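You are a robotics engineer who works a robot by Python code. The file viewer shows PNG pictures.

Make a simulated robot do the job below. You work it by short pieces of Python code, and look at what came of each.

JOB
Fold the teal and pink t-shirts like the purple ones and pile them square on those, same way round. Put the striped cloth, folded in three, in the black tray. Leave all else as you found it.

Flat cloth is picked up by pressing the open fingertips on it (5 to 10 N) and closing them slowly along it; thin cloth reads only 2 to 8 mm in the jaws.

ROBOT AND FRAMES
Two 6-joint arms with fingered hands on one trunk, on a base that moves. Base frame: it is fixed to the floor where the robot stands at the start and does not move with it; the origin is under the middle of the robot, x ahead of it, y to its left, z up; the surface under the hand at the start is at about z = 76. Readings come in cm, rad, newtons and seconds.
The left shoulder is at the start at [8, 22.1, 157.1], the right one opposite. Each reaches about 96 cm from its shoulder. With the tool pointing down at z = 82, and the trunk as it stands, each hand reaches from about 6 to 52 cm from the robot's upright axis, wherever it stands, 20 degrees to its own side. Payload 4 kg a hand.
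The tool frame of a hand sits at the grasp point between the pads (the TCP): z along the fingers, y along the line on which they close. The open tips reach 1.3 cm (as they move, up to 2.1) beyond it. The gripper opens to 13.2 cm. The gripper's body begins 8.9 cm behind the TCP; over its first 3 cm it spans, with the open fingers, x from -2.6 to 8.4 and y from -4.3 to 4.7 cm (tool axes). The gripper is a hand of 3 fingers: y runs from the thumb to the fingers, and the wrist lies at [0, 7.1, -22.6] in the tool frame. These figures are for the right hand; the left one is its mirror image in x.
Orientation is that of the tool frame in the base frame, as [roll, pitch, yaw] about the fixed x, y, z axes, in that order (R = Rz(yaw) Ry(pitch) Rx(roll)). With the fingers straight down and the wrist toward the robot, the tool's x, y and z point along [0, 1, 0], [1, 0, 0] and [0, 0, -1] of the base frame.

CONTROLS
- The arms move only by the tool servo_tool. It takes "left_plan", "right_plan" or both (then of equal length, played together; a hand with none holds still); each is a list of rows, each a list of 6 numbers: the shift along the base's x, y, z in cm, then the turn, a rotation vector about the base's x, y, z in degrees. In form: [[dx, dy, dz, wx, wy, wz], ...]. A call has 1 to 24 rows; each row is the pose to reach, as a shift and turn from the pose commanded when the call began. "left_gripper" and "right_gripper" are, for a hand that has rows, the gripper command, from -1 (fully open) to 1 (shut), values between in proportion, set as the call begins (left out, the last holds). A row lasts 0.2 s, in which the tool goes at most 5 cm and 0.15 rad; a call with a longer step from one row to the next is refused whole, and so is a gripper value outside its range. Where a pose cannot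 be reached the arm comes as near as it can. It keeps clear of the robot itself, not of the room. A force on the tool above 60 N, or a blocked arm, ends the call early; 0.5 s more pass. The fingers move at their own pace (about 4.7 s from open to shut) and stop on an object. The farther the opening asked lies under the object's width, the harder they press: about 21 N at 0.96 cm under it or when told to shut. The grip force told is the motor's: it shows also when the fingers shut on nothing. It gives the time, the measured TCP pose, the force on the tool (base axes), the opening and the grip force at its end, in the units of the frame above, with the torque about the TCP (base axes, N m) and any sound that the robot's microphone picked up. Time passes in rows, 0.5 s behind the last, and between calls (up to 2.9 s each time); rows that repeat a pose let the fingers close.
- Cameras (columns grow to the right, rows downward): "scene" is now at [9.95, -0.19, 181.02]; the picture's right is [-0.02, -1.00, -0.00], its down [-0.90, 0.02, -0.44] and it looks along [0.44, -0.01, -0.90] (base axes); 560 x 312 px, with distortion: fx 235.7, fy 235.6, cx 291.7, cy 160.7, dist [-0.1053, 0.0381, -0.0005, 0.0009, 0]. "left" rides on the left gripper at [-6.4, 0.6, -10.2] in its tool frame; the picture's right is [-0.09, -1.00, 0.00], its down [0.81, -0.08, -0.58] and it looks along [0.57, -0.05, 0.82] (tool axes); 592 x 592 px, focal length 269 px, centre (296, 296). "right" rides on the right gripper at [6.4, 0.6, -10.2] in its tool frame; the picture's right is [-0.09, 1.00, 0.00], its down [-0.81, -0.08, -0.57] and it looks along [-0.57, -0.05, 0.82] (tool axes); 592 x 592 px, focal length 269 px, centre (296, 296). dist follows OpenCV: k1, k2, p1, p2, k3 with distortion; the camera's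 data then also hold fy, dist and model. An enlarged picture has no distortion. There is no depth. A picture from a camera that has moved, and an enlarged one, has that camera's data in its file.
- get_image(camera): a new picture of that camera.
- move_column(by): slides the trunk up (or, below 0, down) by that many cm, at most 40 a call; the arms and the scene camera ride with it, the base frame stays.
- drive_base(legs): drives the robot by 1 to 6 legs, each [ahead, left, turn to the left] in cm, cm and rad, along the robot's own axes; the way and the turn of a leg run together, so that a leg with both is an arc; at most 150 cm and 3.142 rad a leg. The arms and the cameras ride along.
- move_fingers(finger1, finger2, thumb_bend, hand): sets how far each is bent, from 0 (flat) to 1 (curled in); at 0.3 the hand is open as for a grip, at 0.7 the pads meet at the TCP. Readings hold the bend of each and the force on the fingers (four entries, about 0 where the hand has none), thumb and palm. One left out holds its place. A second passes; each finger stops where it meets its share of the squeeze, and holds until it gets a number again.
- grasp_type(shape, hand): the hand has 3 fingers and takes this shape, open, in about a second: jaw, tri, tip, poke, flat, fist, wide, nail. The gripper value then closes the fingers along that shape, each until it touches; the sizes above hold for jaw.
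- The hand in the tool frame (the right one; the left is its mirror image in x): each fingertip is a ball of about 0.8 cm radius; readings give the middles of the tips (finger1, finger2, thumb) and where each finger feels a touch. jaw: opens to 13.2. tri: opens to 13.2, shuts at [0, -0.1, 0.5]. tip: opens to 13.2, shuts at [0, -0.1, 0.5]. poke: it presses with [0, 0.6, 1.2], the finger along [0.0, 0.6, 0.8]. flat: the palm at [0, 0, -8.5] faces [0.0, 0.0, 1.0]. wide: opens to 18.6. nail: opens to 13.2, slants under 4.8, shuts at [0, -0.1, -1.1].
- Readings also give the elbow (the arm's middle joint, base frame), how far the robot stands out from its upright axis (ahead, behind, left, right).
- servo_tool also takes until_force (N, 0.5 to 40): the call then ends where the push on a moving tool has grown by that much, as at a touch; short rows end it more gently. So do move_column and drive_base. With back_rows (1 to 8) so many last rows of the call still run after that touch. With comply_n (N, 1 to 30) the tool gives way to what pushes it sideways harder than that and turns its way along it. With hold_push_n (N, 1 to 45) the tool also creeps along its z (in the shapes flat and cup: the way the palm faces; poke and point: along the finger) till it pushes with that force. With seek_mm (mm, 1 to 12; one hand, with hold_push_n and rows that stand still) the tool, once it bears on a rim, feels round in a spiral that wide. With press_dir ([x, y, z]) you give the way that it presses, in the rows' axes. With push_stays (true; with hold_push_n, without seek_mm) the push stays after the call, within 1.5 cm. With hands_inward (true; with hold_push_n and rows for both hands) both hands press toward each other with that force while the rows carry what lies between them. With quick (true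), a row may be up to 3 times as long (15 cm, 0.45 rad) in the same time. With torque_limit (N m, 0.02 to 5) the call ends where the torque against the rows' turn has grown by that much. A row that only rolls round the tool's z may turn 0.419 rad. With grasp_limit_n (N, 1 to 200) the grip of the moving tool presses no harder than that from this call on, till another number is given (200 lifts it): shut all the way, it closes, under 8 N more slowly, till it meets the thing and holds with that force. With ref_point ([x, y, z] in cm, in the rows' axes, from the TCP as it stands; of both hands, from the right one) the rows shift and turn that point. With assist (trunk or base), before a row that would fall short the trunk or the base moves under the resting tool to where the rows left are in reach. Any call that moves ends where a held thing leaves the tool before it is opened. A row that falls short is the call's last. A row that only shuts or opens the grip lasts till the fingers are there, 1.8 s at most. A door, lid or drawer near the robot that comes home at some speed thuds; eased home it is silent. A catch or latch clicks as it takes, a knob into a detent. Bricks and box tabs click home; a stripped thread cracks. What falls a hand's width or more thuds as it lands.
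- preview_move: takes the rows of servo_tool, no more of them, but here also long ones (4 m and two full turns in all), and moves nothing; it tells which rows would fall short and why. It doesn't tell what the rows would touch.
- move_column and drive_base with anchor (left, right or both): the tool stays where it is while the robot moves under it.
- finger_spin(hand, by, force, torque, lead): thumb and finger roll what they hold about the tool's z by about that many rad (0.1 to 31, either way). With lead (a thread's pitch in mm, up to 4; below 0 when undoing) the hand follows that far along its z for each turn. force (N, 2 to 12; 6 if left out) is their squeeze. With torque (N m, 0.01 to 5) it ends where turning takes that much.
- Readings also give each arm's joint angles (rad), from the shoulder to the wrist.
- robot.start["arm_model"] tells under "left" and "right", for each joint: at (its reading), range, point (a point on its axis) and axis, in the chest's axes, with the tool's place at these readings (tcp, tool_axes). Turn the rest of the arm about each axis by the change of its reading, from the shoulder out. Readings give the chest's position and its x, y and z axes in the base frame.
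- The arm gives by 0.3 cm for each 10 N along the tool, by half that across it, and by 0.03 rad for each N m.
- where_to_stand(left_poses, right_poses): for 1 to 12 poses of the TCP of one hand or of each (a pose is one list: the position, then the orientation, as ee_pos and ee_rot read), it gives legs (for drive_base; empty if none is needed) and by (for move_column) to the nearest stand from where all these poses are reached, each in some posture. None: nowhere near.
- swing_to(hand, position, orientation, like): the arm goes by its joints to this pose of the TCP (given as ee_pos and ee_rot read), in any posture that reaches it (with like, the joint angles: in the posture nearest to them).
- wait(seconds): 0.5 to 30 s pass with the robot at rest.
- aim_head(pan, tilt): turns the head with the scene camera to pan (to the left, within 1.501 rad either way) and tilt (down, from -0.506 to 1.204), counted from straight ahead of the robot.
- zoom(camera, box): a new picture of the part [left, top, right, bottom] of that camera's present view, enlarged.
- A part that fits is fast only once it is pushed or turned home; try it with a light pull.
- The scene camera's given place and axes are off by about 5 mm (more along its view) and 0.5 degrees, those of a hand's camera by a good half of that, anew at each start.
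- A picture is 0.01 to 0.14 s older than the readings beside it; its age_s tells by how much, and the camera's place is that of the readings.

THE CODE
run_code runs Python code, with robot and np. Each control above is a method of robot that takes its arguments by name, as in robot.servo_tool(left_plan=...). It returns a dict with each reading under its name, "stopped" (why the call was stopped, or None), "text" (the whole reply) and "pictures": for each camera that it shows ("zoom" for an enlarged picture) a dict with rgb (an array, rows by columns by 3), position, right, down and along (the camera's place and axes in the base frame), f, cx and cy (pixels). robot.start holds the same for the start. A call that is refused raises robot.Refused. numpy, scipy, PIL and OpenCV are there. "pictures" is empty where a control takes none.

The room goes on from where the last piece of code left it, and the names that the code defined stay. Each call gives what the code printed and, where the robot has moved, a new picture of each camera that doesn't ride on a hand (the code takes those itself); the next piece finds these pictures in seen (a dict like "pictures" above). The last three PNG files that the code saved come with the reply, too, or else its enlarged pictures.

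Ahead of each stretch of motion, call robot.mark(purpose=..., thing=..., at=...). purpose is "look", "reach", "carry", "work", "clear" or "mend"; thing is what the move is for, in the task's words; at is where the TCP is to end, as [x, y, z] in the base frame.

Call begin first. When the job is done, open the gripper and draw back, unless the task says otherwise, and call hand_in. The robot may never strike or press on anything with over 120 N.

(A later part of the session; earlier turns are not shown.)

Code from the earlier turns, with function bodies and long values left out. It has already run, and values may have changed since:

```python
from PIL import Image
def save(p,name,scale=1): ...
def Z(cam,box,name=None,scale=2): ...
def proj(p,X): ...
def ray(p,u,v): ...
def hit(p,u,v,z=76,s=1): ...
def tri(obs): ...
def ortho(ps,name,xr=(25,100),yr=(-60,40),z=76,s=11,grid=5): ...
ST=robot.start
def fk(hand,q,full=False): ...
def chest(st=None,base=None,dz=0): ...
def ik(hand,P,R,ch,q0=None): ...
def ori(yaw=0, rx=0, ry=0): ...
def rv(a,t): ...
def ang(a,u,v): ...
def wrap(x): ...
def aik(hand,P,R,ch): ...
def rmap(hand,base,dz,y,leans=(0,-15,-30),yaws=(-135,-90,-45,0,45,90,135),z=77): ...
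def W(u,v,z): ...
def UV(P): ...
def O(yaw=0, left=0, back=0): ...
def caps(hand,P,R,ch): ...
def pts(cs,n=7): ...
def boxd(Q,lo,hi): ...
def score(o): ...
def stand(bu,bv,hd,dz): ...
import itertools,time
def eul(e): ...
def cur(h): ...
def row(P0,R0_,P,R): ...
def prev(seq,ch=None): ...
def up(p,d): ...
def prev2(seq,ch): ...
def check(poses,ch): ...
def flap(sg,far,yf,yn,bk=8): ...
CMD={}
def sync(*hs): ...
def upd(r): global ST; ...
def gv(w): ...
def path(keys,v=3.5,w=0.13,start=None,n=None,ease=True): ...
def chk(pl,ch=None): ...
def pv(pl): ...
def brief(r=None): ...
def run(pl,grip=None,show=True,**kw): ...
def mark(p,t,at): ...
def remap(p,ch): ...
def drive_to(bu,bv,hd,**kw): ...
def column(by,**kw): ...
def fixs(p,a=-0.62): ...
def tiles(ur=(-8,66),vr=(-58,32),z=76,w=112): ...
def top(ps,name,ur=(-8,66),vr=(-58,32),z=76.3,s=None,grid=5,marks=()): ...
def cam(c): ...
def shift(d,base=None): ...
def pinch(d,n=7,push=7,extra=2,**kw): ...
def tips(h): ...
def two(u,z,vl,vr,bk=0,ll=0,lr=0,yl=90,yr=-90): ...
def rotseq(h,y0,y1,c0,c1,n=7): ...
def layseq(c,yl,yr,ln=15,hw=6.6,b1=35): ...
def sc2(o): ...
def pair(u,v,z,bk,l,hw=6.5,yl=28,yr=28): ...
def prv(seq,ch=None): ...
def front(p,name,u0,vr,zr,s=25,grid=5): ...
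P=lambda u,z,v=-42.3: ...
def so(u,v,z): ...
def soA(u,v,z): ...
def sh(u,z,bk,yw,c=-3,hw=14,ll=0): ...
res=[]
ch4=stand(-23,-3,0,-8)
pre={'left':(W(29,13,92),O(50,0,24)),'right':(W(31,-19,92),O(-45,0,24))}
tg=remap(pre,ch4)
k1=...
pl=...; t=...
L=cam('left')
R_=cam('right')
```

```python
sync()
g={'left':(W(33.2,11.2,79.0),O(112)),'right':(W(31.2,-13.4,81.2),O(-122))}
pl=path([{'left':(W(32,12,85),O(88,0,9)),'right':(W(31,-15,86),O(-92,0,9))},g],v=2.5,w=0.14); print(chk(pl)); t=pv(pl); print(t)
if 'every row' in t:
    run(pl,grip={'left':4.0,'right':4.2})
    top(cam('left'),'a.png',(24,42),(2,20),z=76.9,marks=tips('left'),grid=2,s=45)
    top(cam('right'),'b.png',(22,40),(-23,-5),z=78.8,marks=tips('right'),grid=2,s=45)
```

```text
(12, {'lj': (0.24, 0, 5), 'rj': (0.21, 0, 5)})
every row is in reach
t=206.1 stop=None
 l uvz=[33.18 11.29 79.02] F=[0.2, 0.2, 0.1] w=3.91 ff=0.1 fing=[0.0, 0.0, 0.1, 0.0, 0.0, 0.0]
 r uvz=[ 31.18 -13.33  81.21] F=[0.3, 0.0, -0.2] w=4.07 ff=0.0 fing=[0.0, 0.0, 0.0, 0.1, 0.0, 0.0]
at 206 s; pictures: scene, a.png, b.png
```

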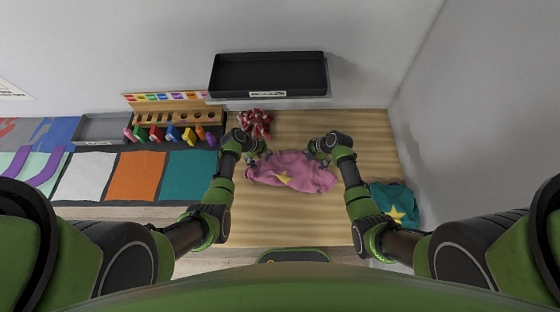

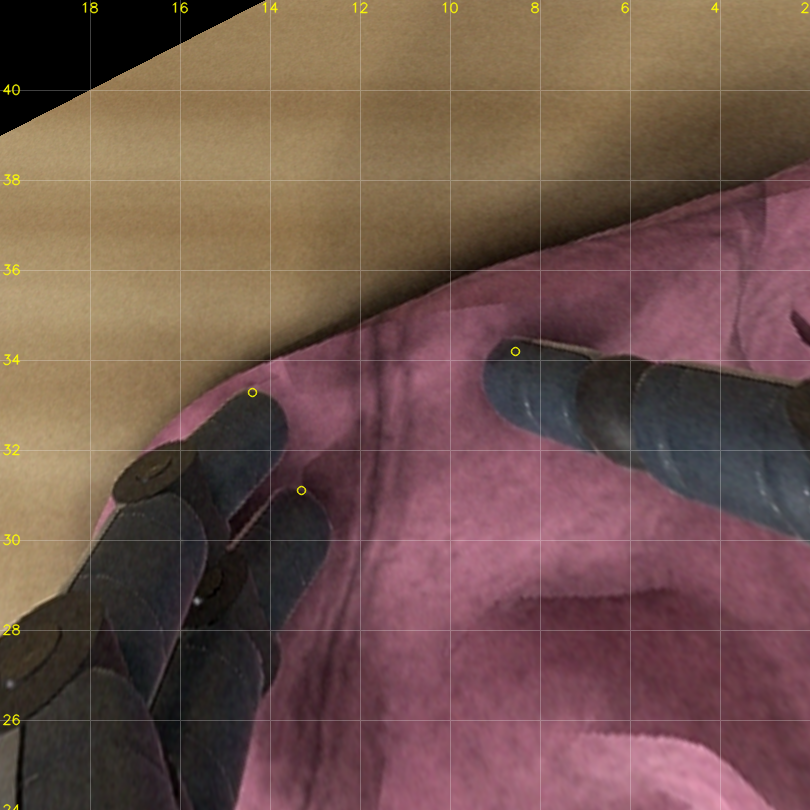

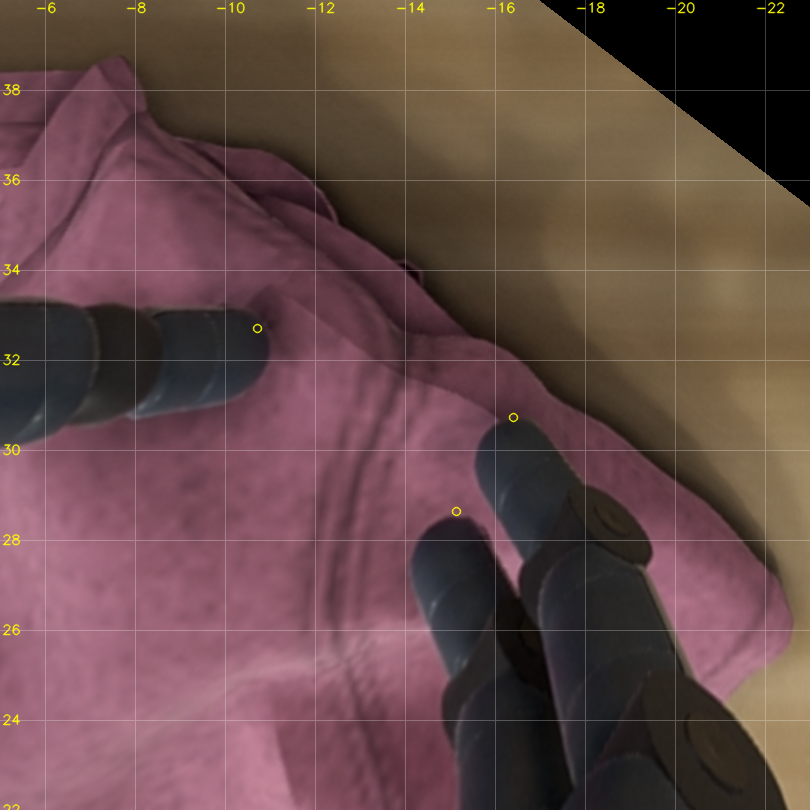

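```python
sync()
run(path([{'left':(W(33.2,11.3,78.0),O(112)),'right':(W(31.2,-13.4,79.0),O(-122))}],v=0.8,ease=False),show=False)
run([{'left':CMD['left']}]*4,hold_push_n=7)
d={'left':np.array((0.2,-0.6,-0.15)),'right':np.array((0.3,0.5,0))}
pl=[shift({h:d[h]*min(1,(i+1)/7) for h in d}) for i in range(10)]
run(pl,grip={'left':0,'right':0})
Z('left',[170,150,420,370],'a.png',1.4);Z('right',[170,150,420,370],'b.png',1.4)
```

```text
resync left 0.42
t=208.3 stop=None
 l uvz=[33.26 11.24 77.59] F=[-2.2, 0.5, 9.3] w=4.03 ff=0.0 fing=[0.0, 0.0, 0.0, 0.0, 0.0, 0.1]
 r uvz=[ 31.11 -13.46  79.04] F=[0.6, 0.0, -0.2] w=4.09 ff=0.0 fing=[0.0, 0.0, 0.0, 0.0, 0.1, 0.0]
t=213.1 stop=None
 l uvz=[33.57 10.7  77.57] F=[-1.3, 1.7, 10.1] w=0.00 ff=20.7 fing=[0.0, 0.1, 0.0, 0.1, 0.1, 0.1]
 r uvz=[ 31.43 -12.89  79.01] F=[-0.1, -0.9, 0.0] w=0.00 ff=20.8 fing=[0.1, 0.1, 0.0, 0.0, 0.0, 0.0]
at 213 s; pictures: scene, a.png, b.png
```

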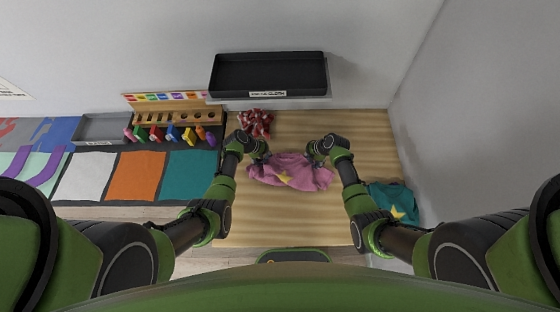

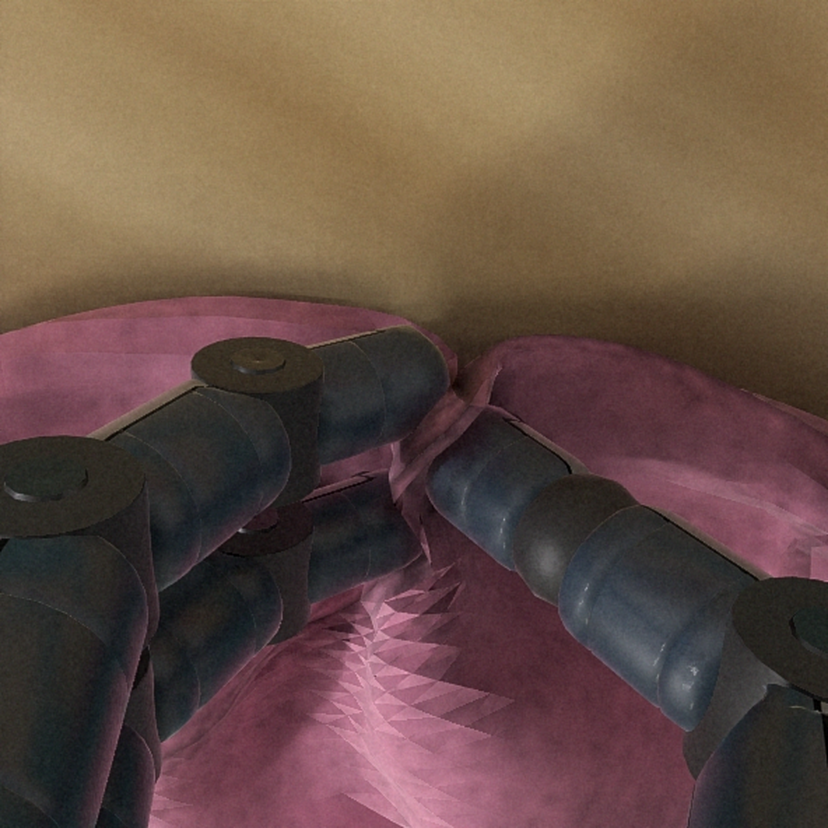

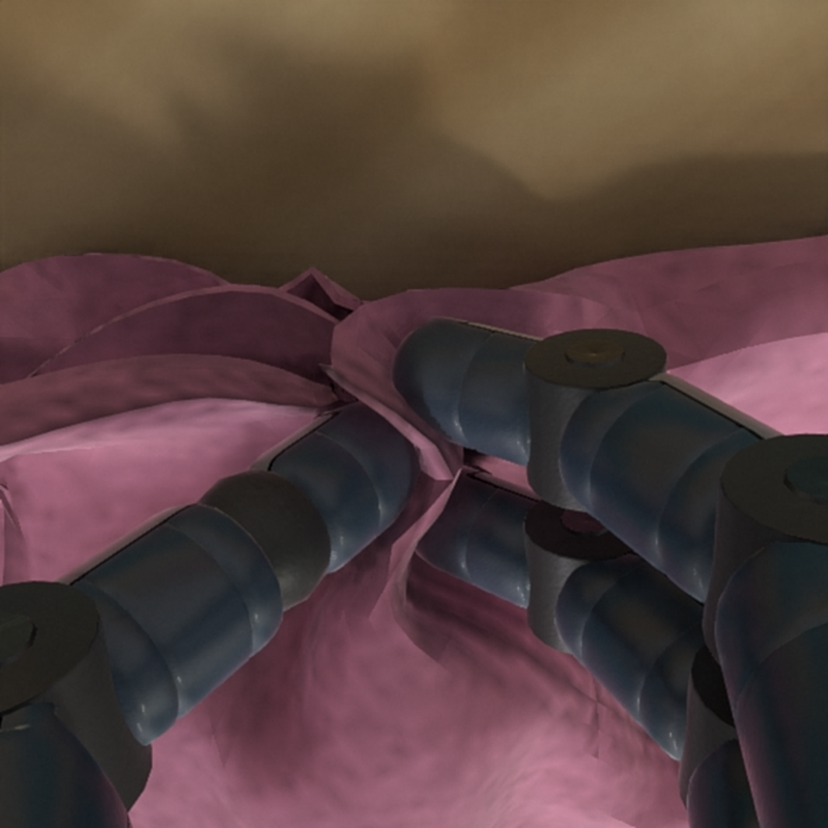

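```python
sync(); mark('work','pink t-shirt',W(15,-3,118))
ks=[{'left':(W(32,10.5,82),O(110,0,4)),'right':(W(31,-13,82.5),O(-116,0,4))},sh(26,97,28,105,-2,11.7)]
pl=path(ks,v=2.2); print(chk(pl)); t=pv(pl); print(t)
if 'every row' in t: run(pl)
save(cam('left'),'a.png',1.3); save(cam('right'),'b.png',1.3); Z('scene',[225,120,365,220],'c.png',2)
for u,z in [(16,119),(10,119),(6,112),(2,105),(-4,100)]:
    o=[(round(score(check(sh(u,z,b,105,-3,11.7),chest(dz=8))),1),b) for b in(0,15,30,45,60,75)]; print(u,z,o)
```

```text
(11, {})
every row is in reach
t=216.0 stop=None
 l uvz=[25.88  9.67 96.52] F=[1.0, -1.7, -0.9] w=0.00 ff=21.0 fing=[0.1, 0.1, 0.1, 0.1, 0.0, 0.0]
 r uvz=[ 26.06 -13.76  97.  ] F=[-0.2, 0.9, -1.8] w=0.00 ff=20.9 fing=[0.1, 0.0, 0.1, 0.0, 0.0, 0.1]
16 119 [(1.2, 0), (1.2, 15), (-0.6, 30), (-0.3, 45), (2.4, 60), (6.9, 75)]
10 119 [(0.6, 0), (-3.0, 15), (-3.9, 30), (-2.4, 45), (1.2, 60), (0.7, 75)]
6 112 [(2.1, 0), (-0.0, 15), (0.3, 30), (2.7, 45), (-5.7, 60), (-3.8, 75)]
2 105 [(5.4, 0), (4.2, 15), (5.0, 30), (-6.0, 45), (-12.9, 60), (-19.8, 75)]
-4 100 [(7.5, 0), (3.1, 15), (-3.6, 30), (-22.2, 45), (-27.0, 60), (-28.8, 75)]
at 216 s; pictures: scene, a.png, b.png, c.png
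```

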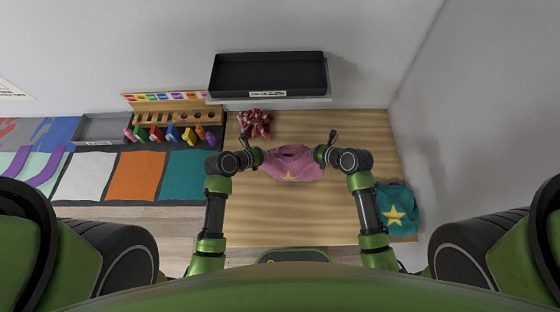

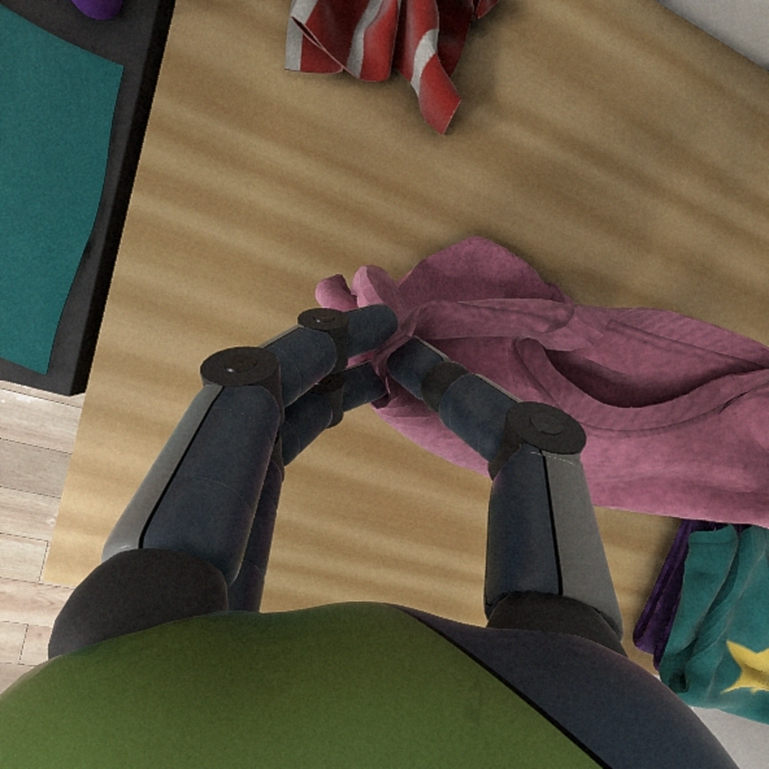

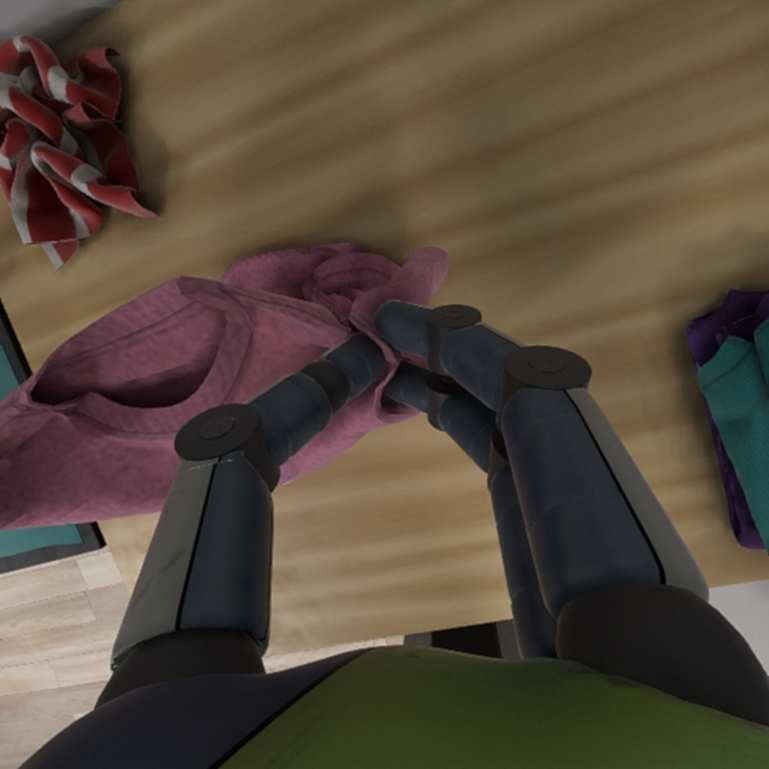

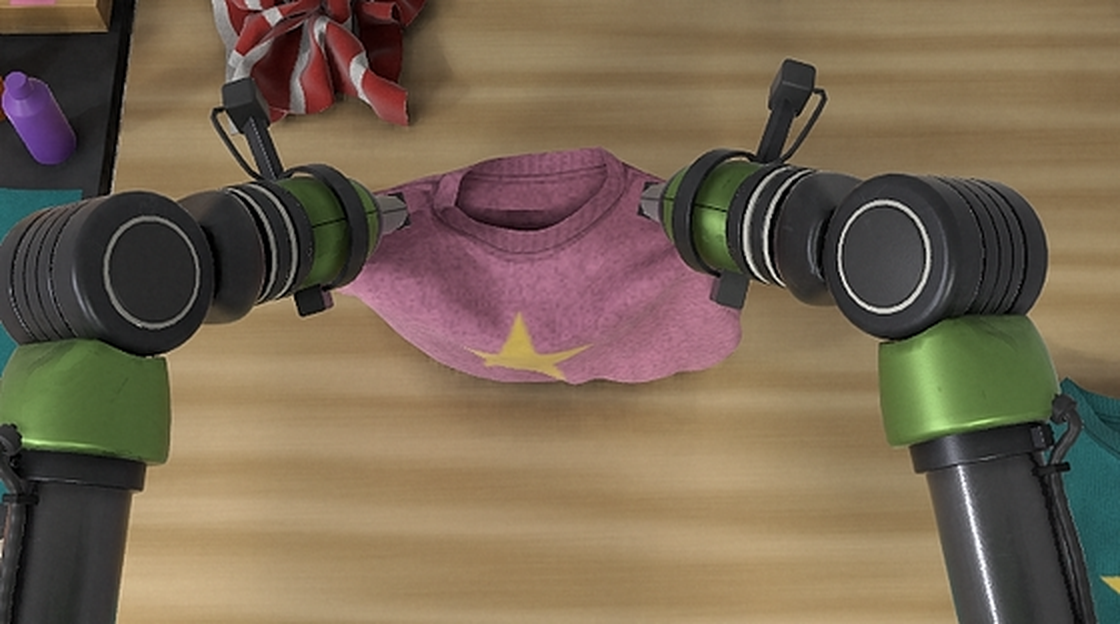

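```python
column(9)
pl=path([sh(25,119.5,52,105,-2.5,12.3)],v=2.2); print(chk(pl)); t=pv(pl); print(t)
if 'every row' in t: run(pl)
save(cam('left'),'a.png',1.3); save(cam('right'),'b.png',1.3); Z('scene',[215,115,375,225],'c.png',2)
```

```text
chest [14.8, 3.47, 158.02] None
(8, {'lj': (0.19, 7, 3), 'rj': (0.19, 7, 3)})
every row is in reach
t=221.0 stop=None
 l uvz=[ 24.92   9.77 119.62] F=[1.0, -2.3, -0.8] w=0.00 ff=21.1 fing=[0.0, 0.0, 0.0, 0.0, 0.0, 0.0]
 r uvz=[ 24.97 -14.77 119.61] F=[-0.6, 1.0, -3.3] w=0.00 ff=21.2 fing=[0.1, 0.1, 0.0, 0.1, 0.1, 0.1]
at 222 s; pictures: scene, a.png, b.png, c.png
```

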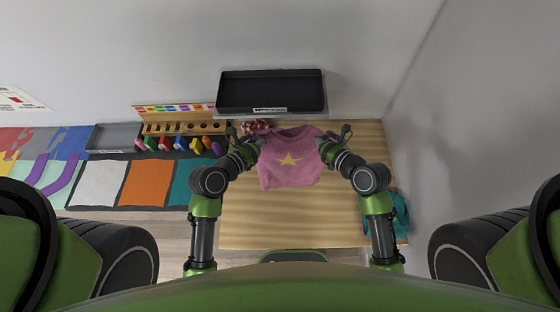

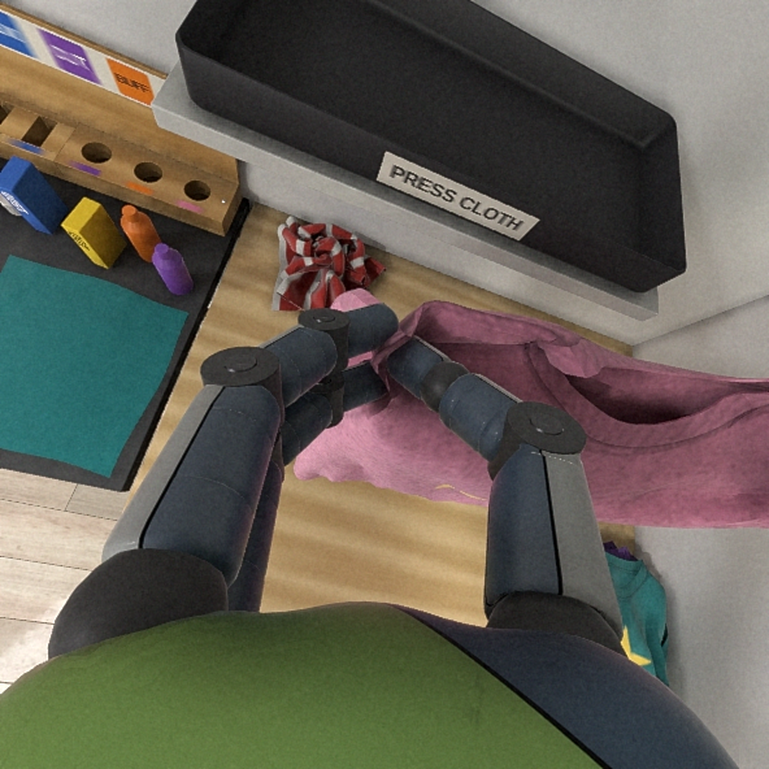

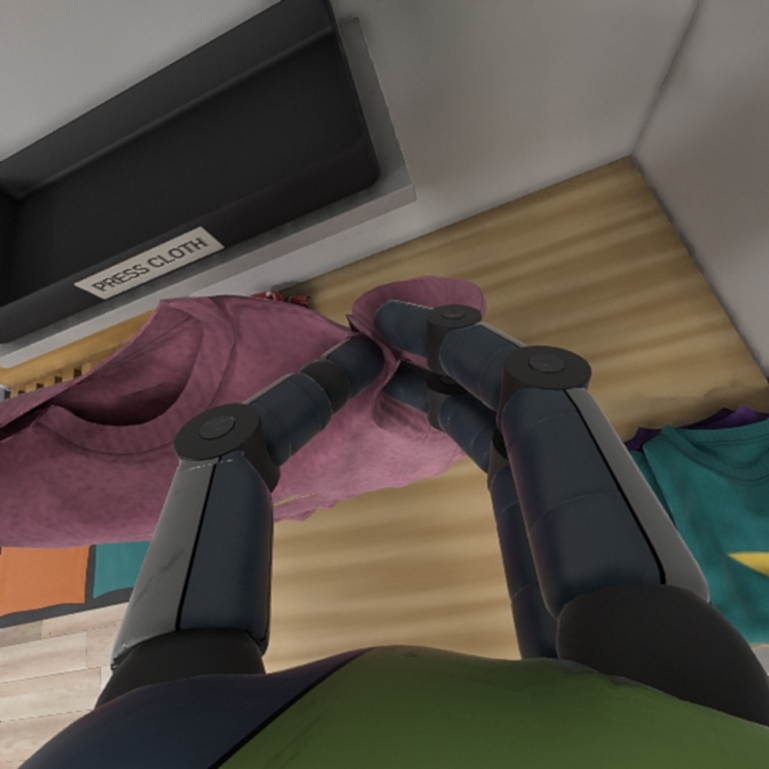

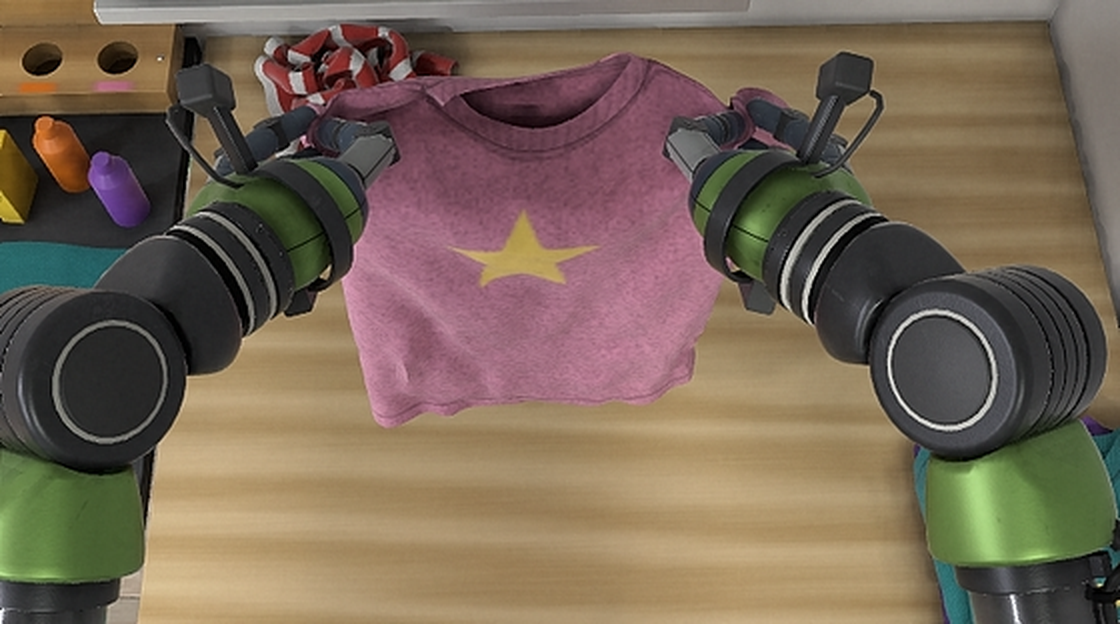

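```python
trayL=cam('left'); trayR=cam('right'); trayS=fixs(Z('scene',[205,58,340,130]))
ch5=stand(-47.3,-3,0,1)
seq=[sh(-8.5,119,72,105,-2.5,12.3),sh(-8,108,45,105,-2.5,12.3),sh(-7,97,22,105,-2.5,12.3),sh(-1,88,14,107,-2.5,12.3),sh(10,83.5,12,110,-2.5,12.3)]
print([round(score(check(p,ch5)),1) for p in seq]); print(prv(seq,ch5))
```

```text
[6.9, 9.9, 9.4, 9.4, 14.0]
every row is in reach
at 222 s; pictures: scene, 554_zoom.png
```

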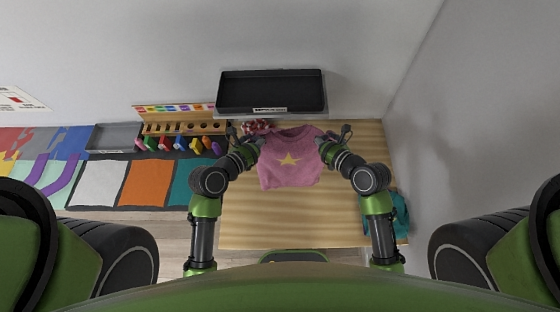

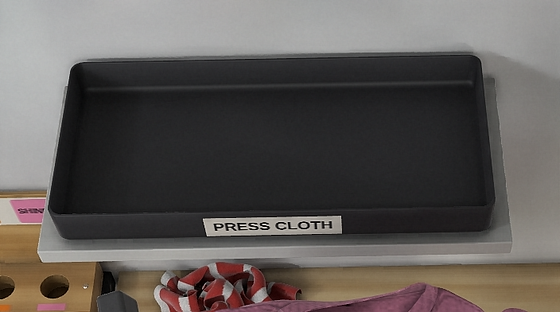

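```python
drive_to(-47.3,-3,0)
seq=[sh(-7.5,119,66,105,-2.5,12.3),sh(-8,108,45,105,-2.5,12.3),sh(-7,97,22,105,-2.5,12.3)]
pl=path(seq,v=2.8); print(chk(pl)); t=pv(pl); print(t)
if 'every row' in t: run(pl)
save(cam('left'),'a.png',1.3); Z('scene',[215,115,375,255],'c.png',2)
```

```text
base [-47.14  -2.8    0.  ] 0.012055812587109192 None
(13, {'lj': (0.13, 2, 3), 'rj': (0.13, 2, 3)})
every row is in reach
t=229.9 stop=None
 l uvz=[-7.11  9.81 97.07] F=[0.1, -1.7, -0.4] w=0.00 ff=21.1 fing=[0.0, 0.0, 0.0, 0.0, 0.0, 0.0]
 r uvz=[ -7.08 -14.76  97.01] F=[0.2, 1.1, -1.5] w=0.00 ff=21.0 fing=[0.1, 0.1, 0.0, 0.1, 0.0, 0.1]
at 231 s; pictures: scene, a.png, c.png
```

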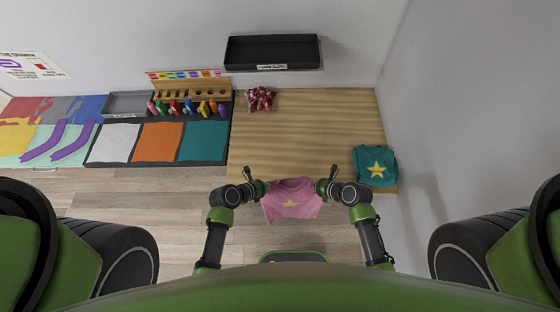

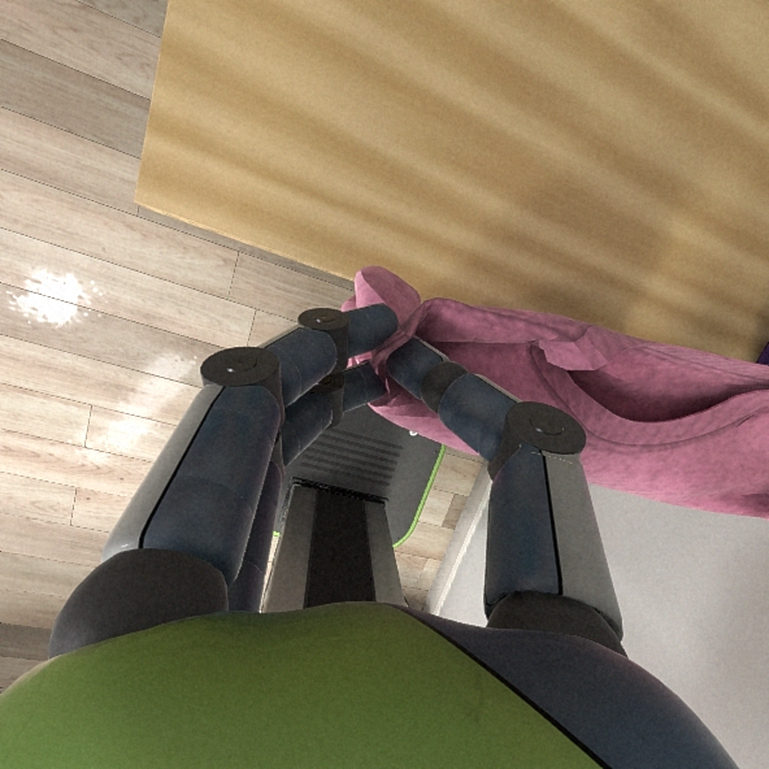

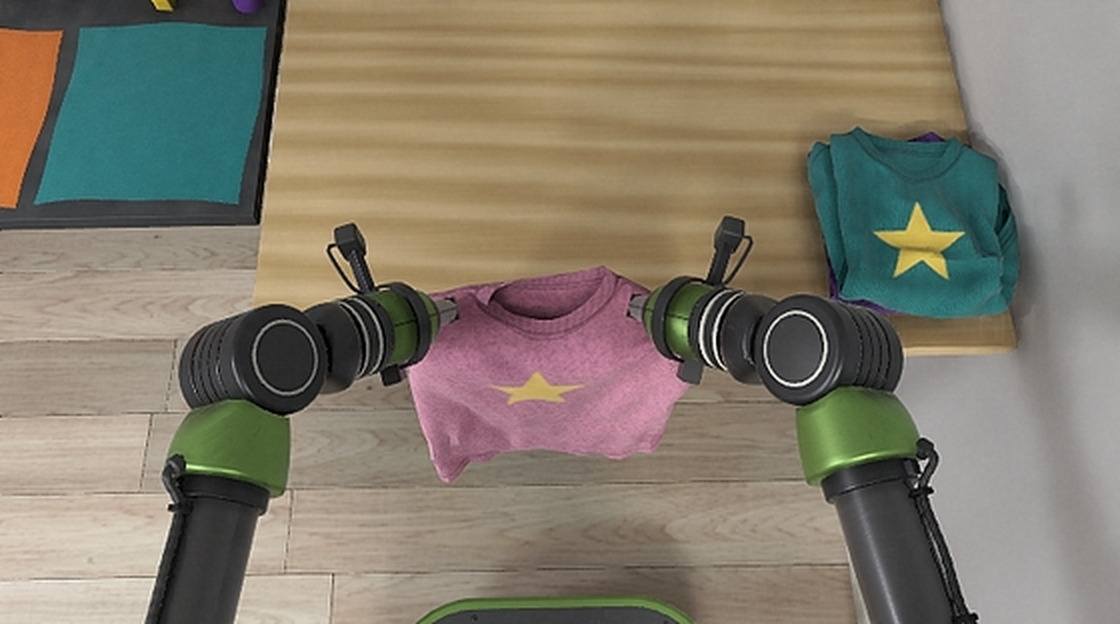

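```python
column(-11)
pl=path([sh(0,85.5,14,108,-2.5,12.3),sh(9,83.5,10,110,-2.5,12.3)],v=2.5); print(chk(pl)); t=pv(pl); print(t)
if 'every row' in t:
    run(pl); drive_to(-23.5,-3,0); brief()
top(tiles((-10,46),(-32,26),z=77,w=112),'c.png',(-10,46),(-32,26),z=76.8)
save(cam('left'),'a.png',1.3); save(cam('right'),'b.png',1.3)
```

```text
chest [-8.99, 6.06, 147.03] None
(8, {})
every row is in reach
t=235.5 stop=None
 l uvz=[ 8.96  9.82 83.43] F=[-0.4, -1.0, -0.8] w=0.00 ff=20.8 fing=[0.1, 0.0, 0.0, 0.0, 0.0, 0.0]
 r uvz=[  8.98 -14.8   83.39] F=[-0.2, 0.6, -0.9] w=0.00 ff=21.2 fing=[0.0, 0.1, 0.0, 0.1, 0.1, 0.0]
base [-23.14  -3.25   0.  ] 0.012055812587109192 None
t=237.6 stop=None
 l uvz=[33.09  9.39 83.28] F=[-0.3, -1.0, -1.0] w=0.00 ff=21.4 fing=[0.0, 0.0, 0.0, 0.0, 0.0, 0.0]
 r uvz=[ 33.06 -15.28  83.3 ] F=[0.6, 0.7, -1.2] w=0.00 ff=21.4 fing=[0.0, 0.0, 0.1, 0.1, 0.1, 0.1]
at 239 s; pictures: scene, c.png, a.png, b.png
```

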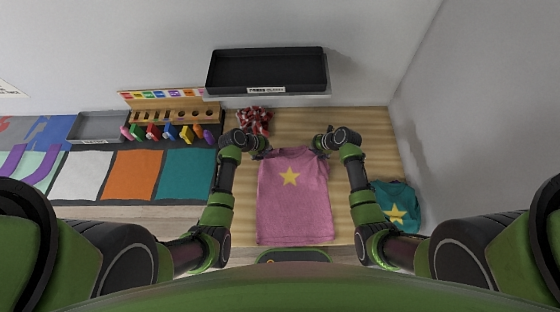

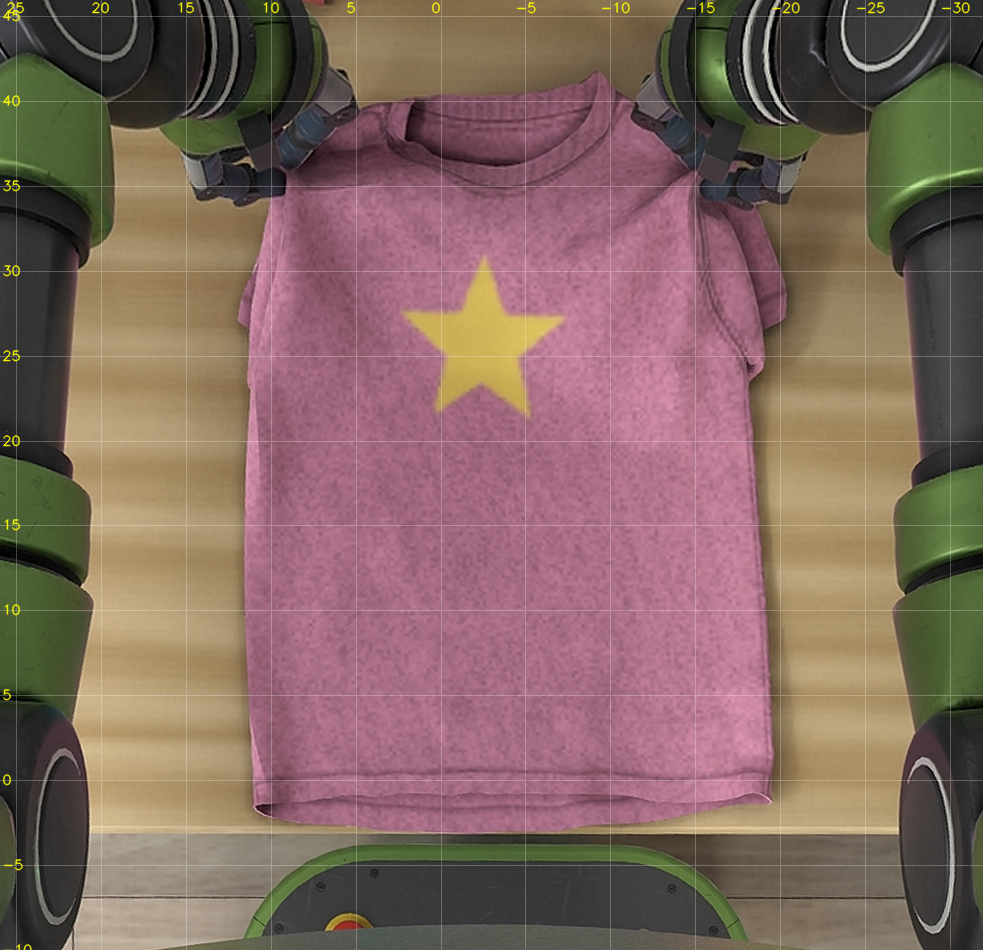

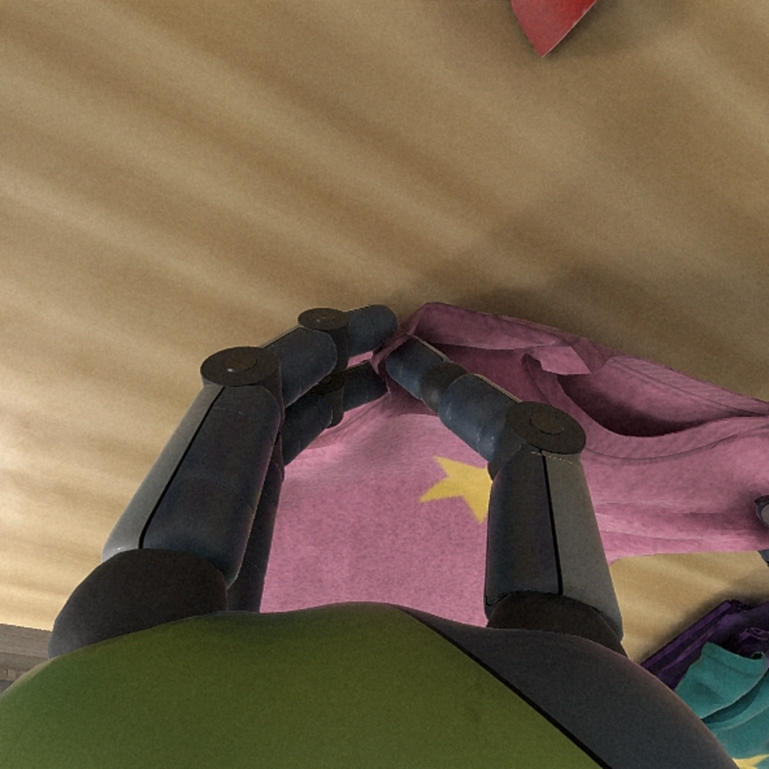

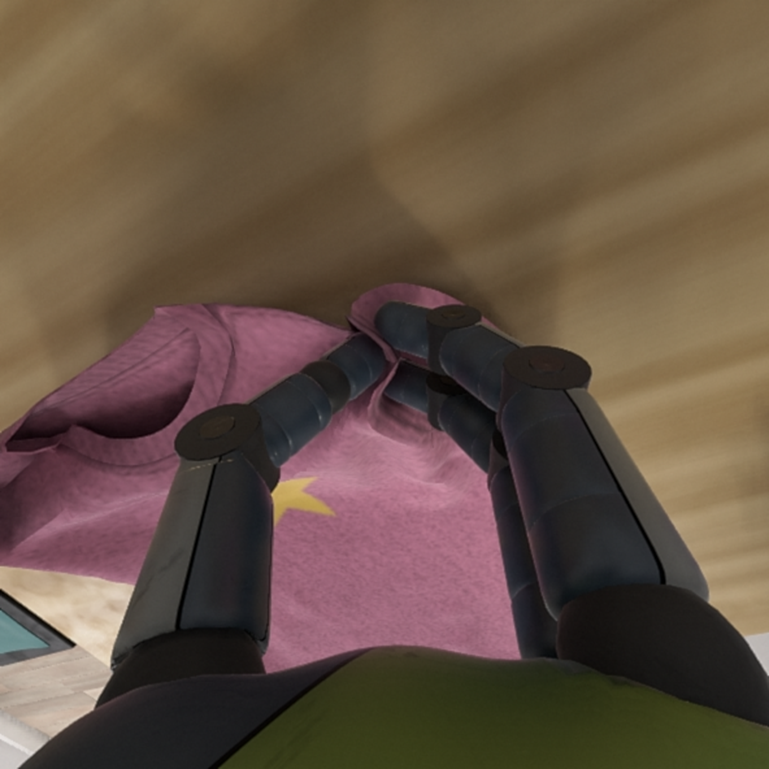

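```python
import inspect
ps=tiles()
save(ps[0],'s.png',2)
top(ps,'t.png')
L=cam('left');R_=cam('right')
Image.fromarray(np.hstack([L['rgb'],R_['rgb']]).astype(np.uint8)).save('h.png')
brief(ST)
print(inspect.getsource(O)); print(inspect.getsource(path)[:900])
```

```text
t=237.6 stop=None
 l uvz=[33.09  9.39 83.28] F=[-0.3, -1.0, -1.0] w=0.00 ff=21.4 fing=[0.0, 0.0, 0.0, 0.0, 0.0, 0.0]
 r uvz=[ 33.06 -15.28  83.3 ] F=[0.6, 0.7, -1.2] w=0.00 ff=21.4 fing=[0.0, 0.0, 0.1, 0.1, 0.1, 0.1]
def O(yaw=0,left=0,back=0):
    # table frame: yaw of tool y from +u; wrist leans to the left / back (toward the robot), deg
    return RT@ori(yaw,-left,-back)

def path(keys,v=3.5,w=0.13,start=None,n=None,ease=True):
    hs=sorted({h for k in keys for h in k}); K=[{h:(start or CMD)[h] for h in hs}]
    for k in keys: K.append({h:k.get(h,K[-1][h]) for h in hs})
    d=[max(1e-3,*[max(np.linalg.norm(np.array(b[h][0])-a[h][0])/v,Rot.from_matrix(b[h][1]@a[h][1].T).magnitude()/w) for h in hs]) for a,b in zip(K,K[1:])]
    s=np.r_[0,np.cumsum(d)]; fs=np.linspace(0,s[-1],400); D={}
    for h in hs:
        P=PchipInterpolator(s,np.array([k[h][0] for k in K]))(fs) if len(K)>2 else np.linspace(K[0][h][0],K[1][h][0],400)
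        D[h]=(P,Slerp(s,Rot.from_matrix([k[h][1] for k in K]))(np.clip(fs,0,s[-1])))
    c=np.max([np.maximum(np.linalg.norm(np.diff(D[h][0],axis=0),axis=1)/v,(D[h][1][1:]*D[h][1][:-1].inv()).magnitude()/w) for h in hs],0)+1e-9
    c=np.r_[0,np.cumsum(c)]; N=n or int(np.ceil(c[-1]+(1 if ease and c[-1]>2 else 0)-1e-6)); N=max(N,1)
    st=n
at 239 s; pictures: s.png, t.png, h.png
```

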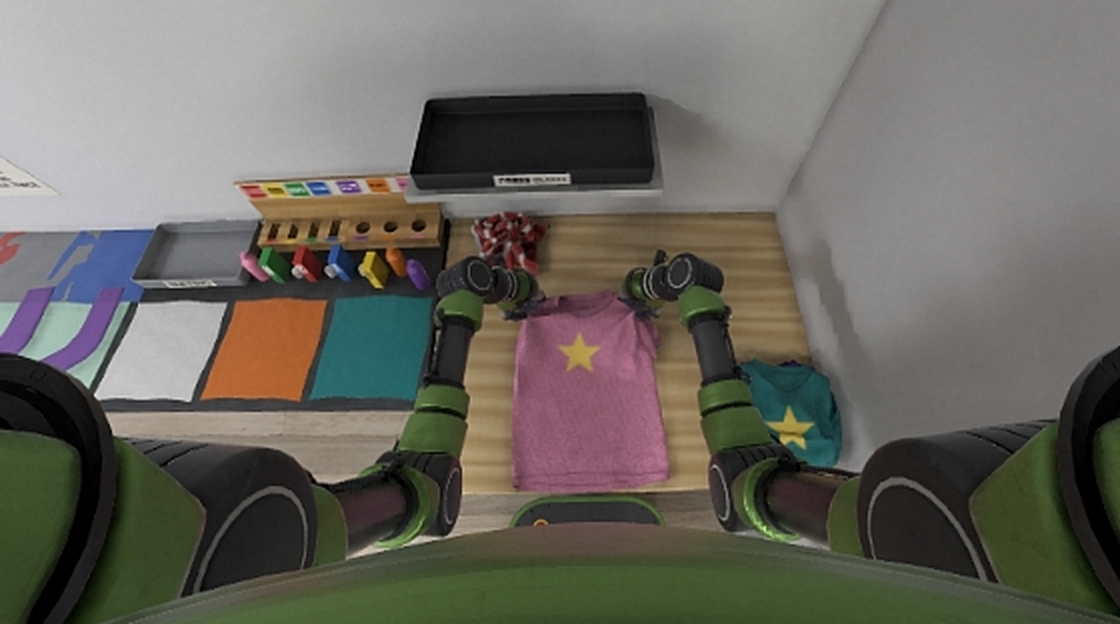

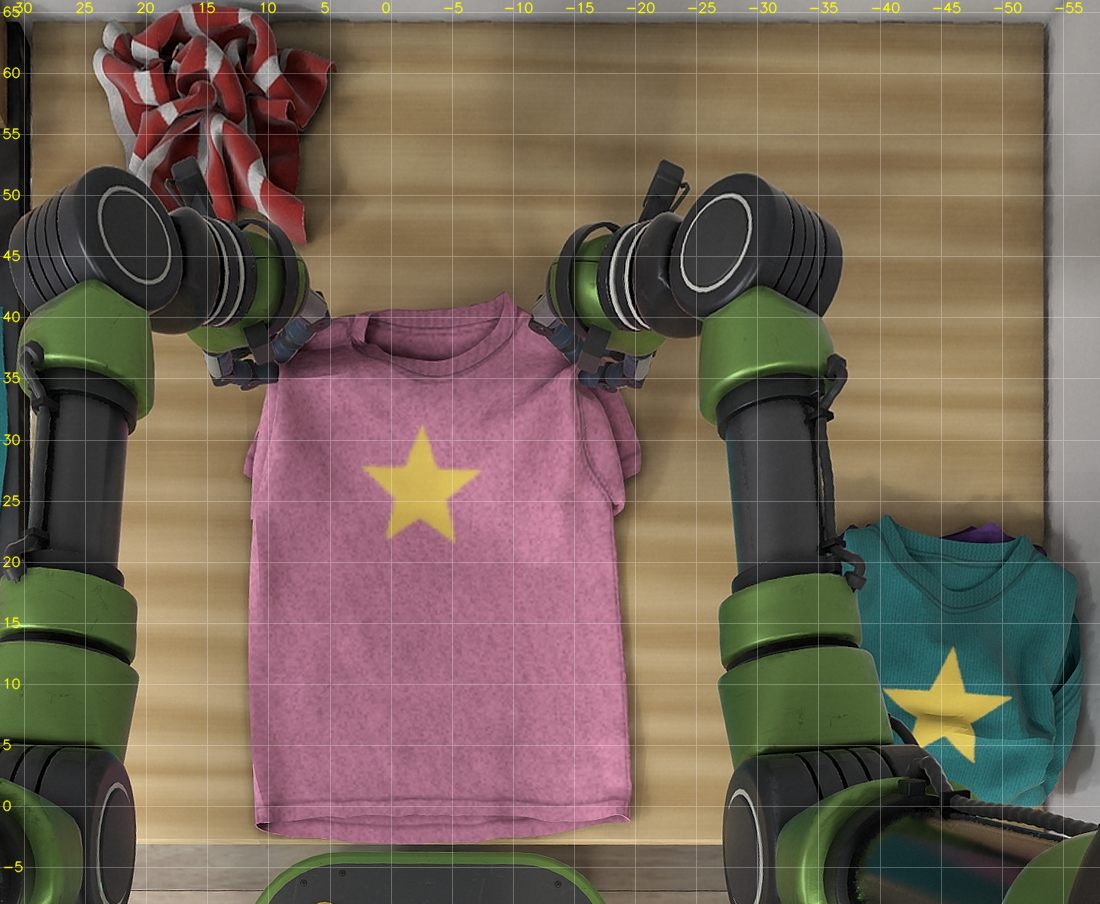

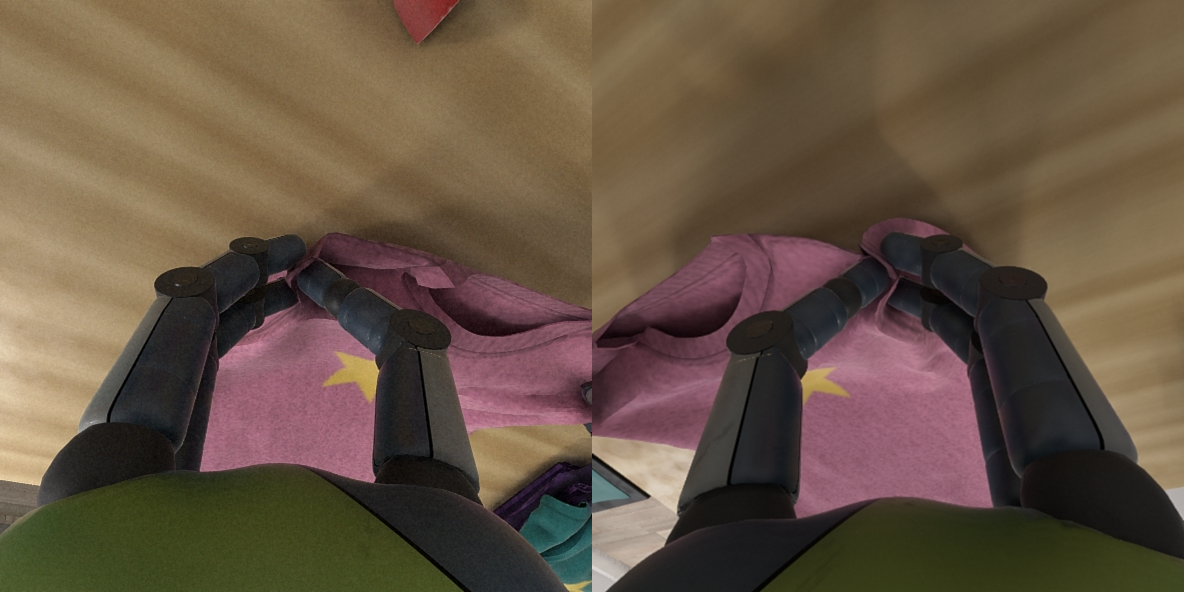

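```python
a=Z('left',[200,170,560,420],'a.png',1.6)
b=Z('right',[40,170,400,420],'b.png',1.6)
c=Z('scene',[245,135,345,191],'c.png',2)
```

```text
at 239 s; pictures: a.png, b.png, c.png
```

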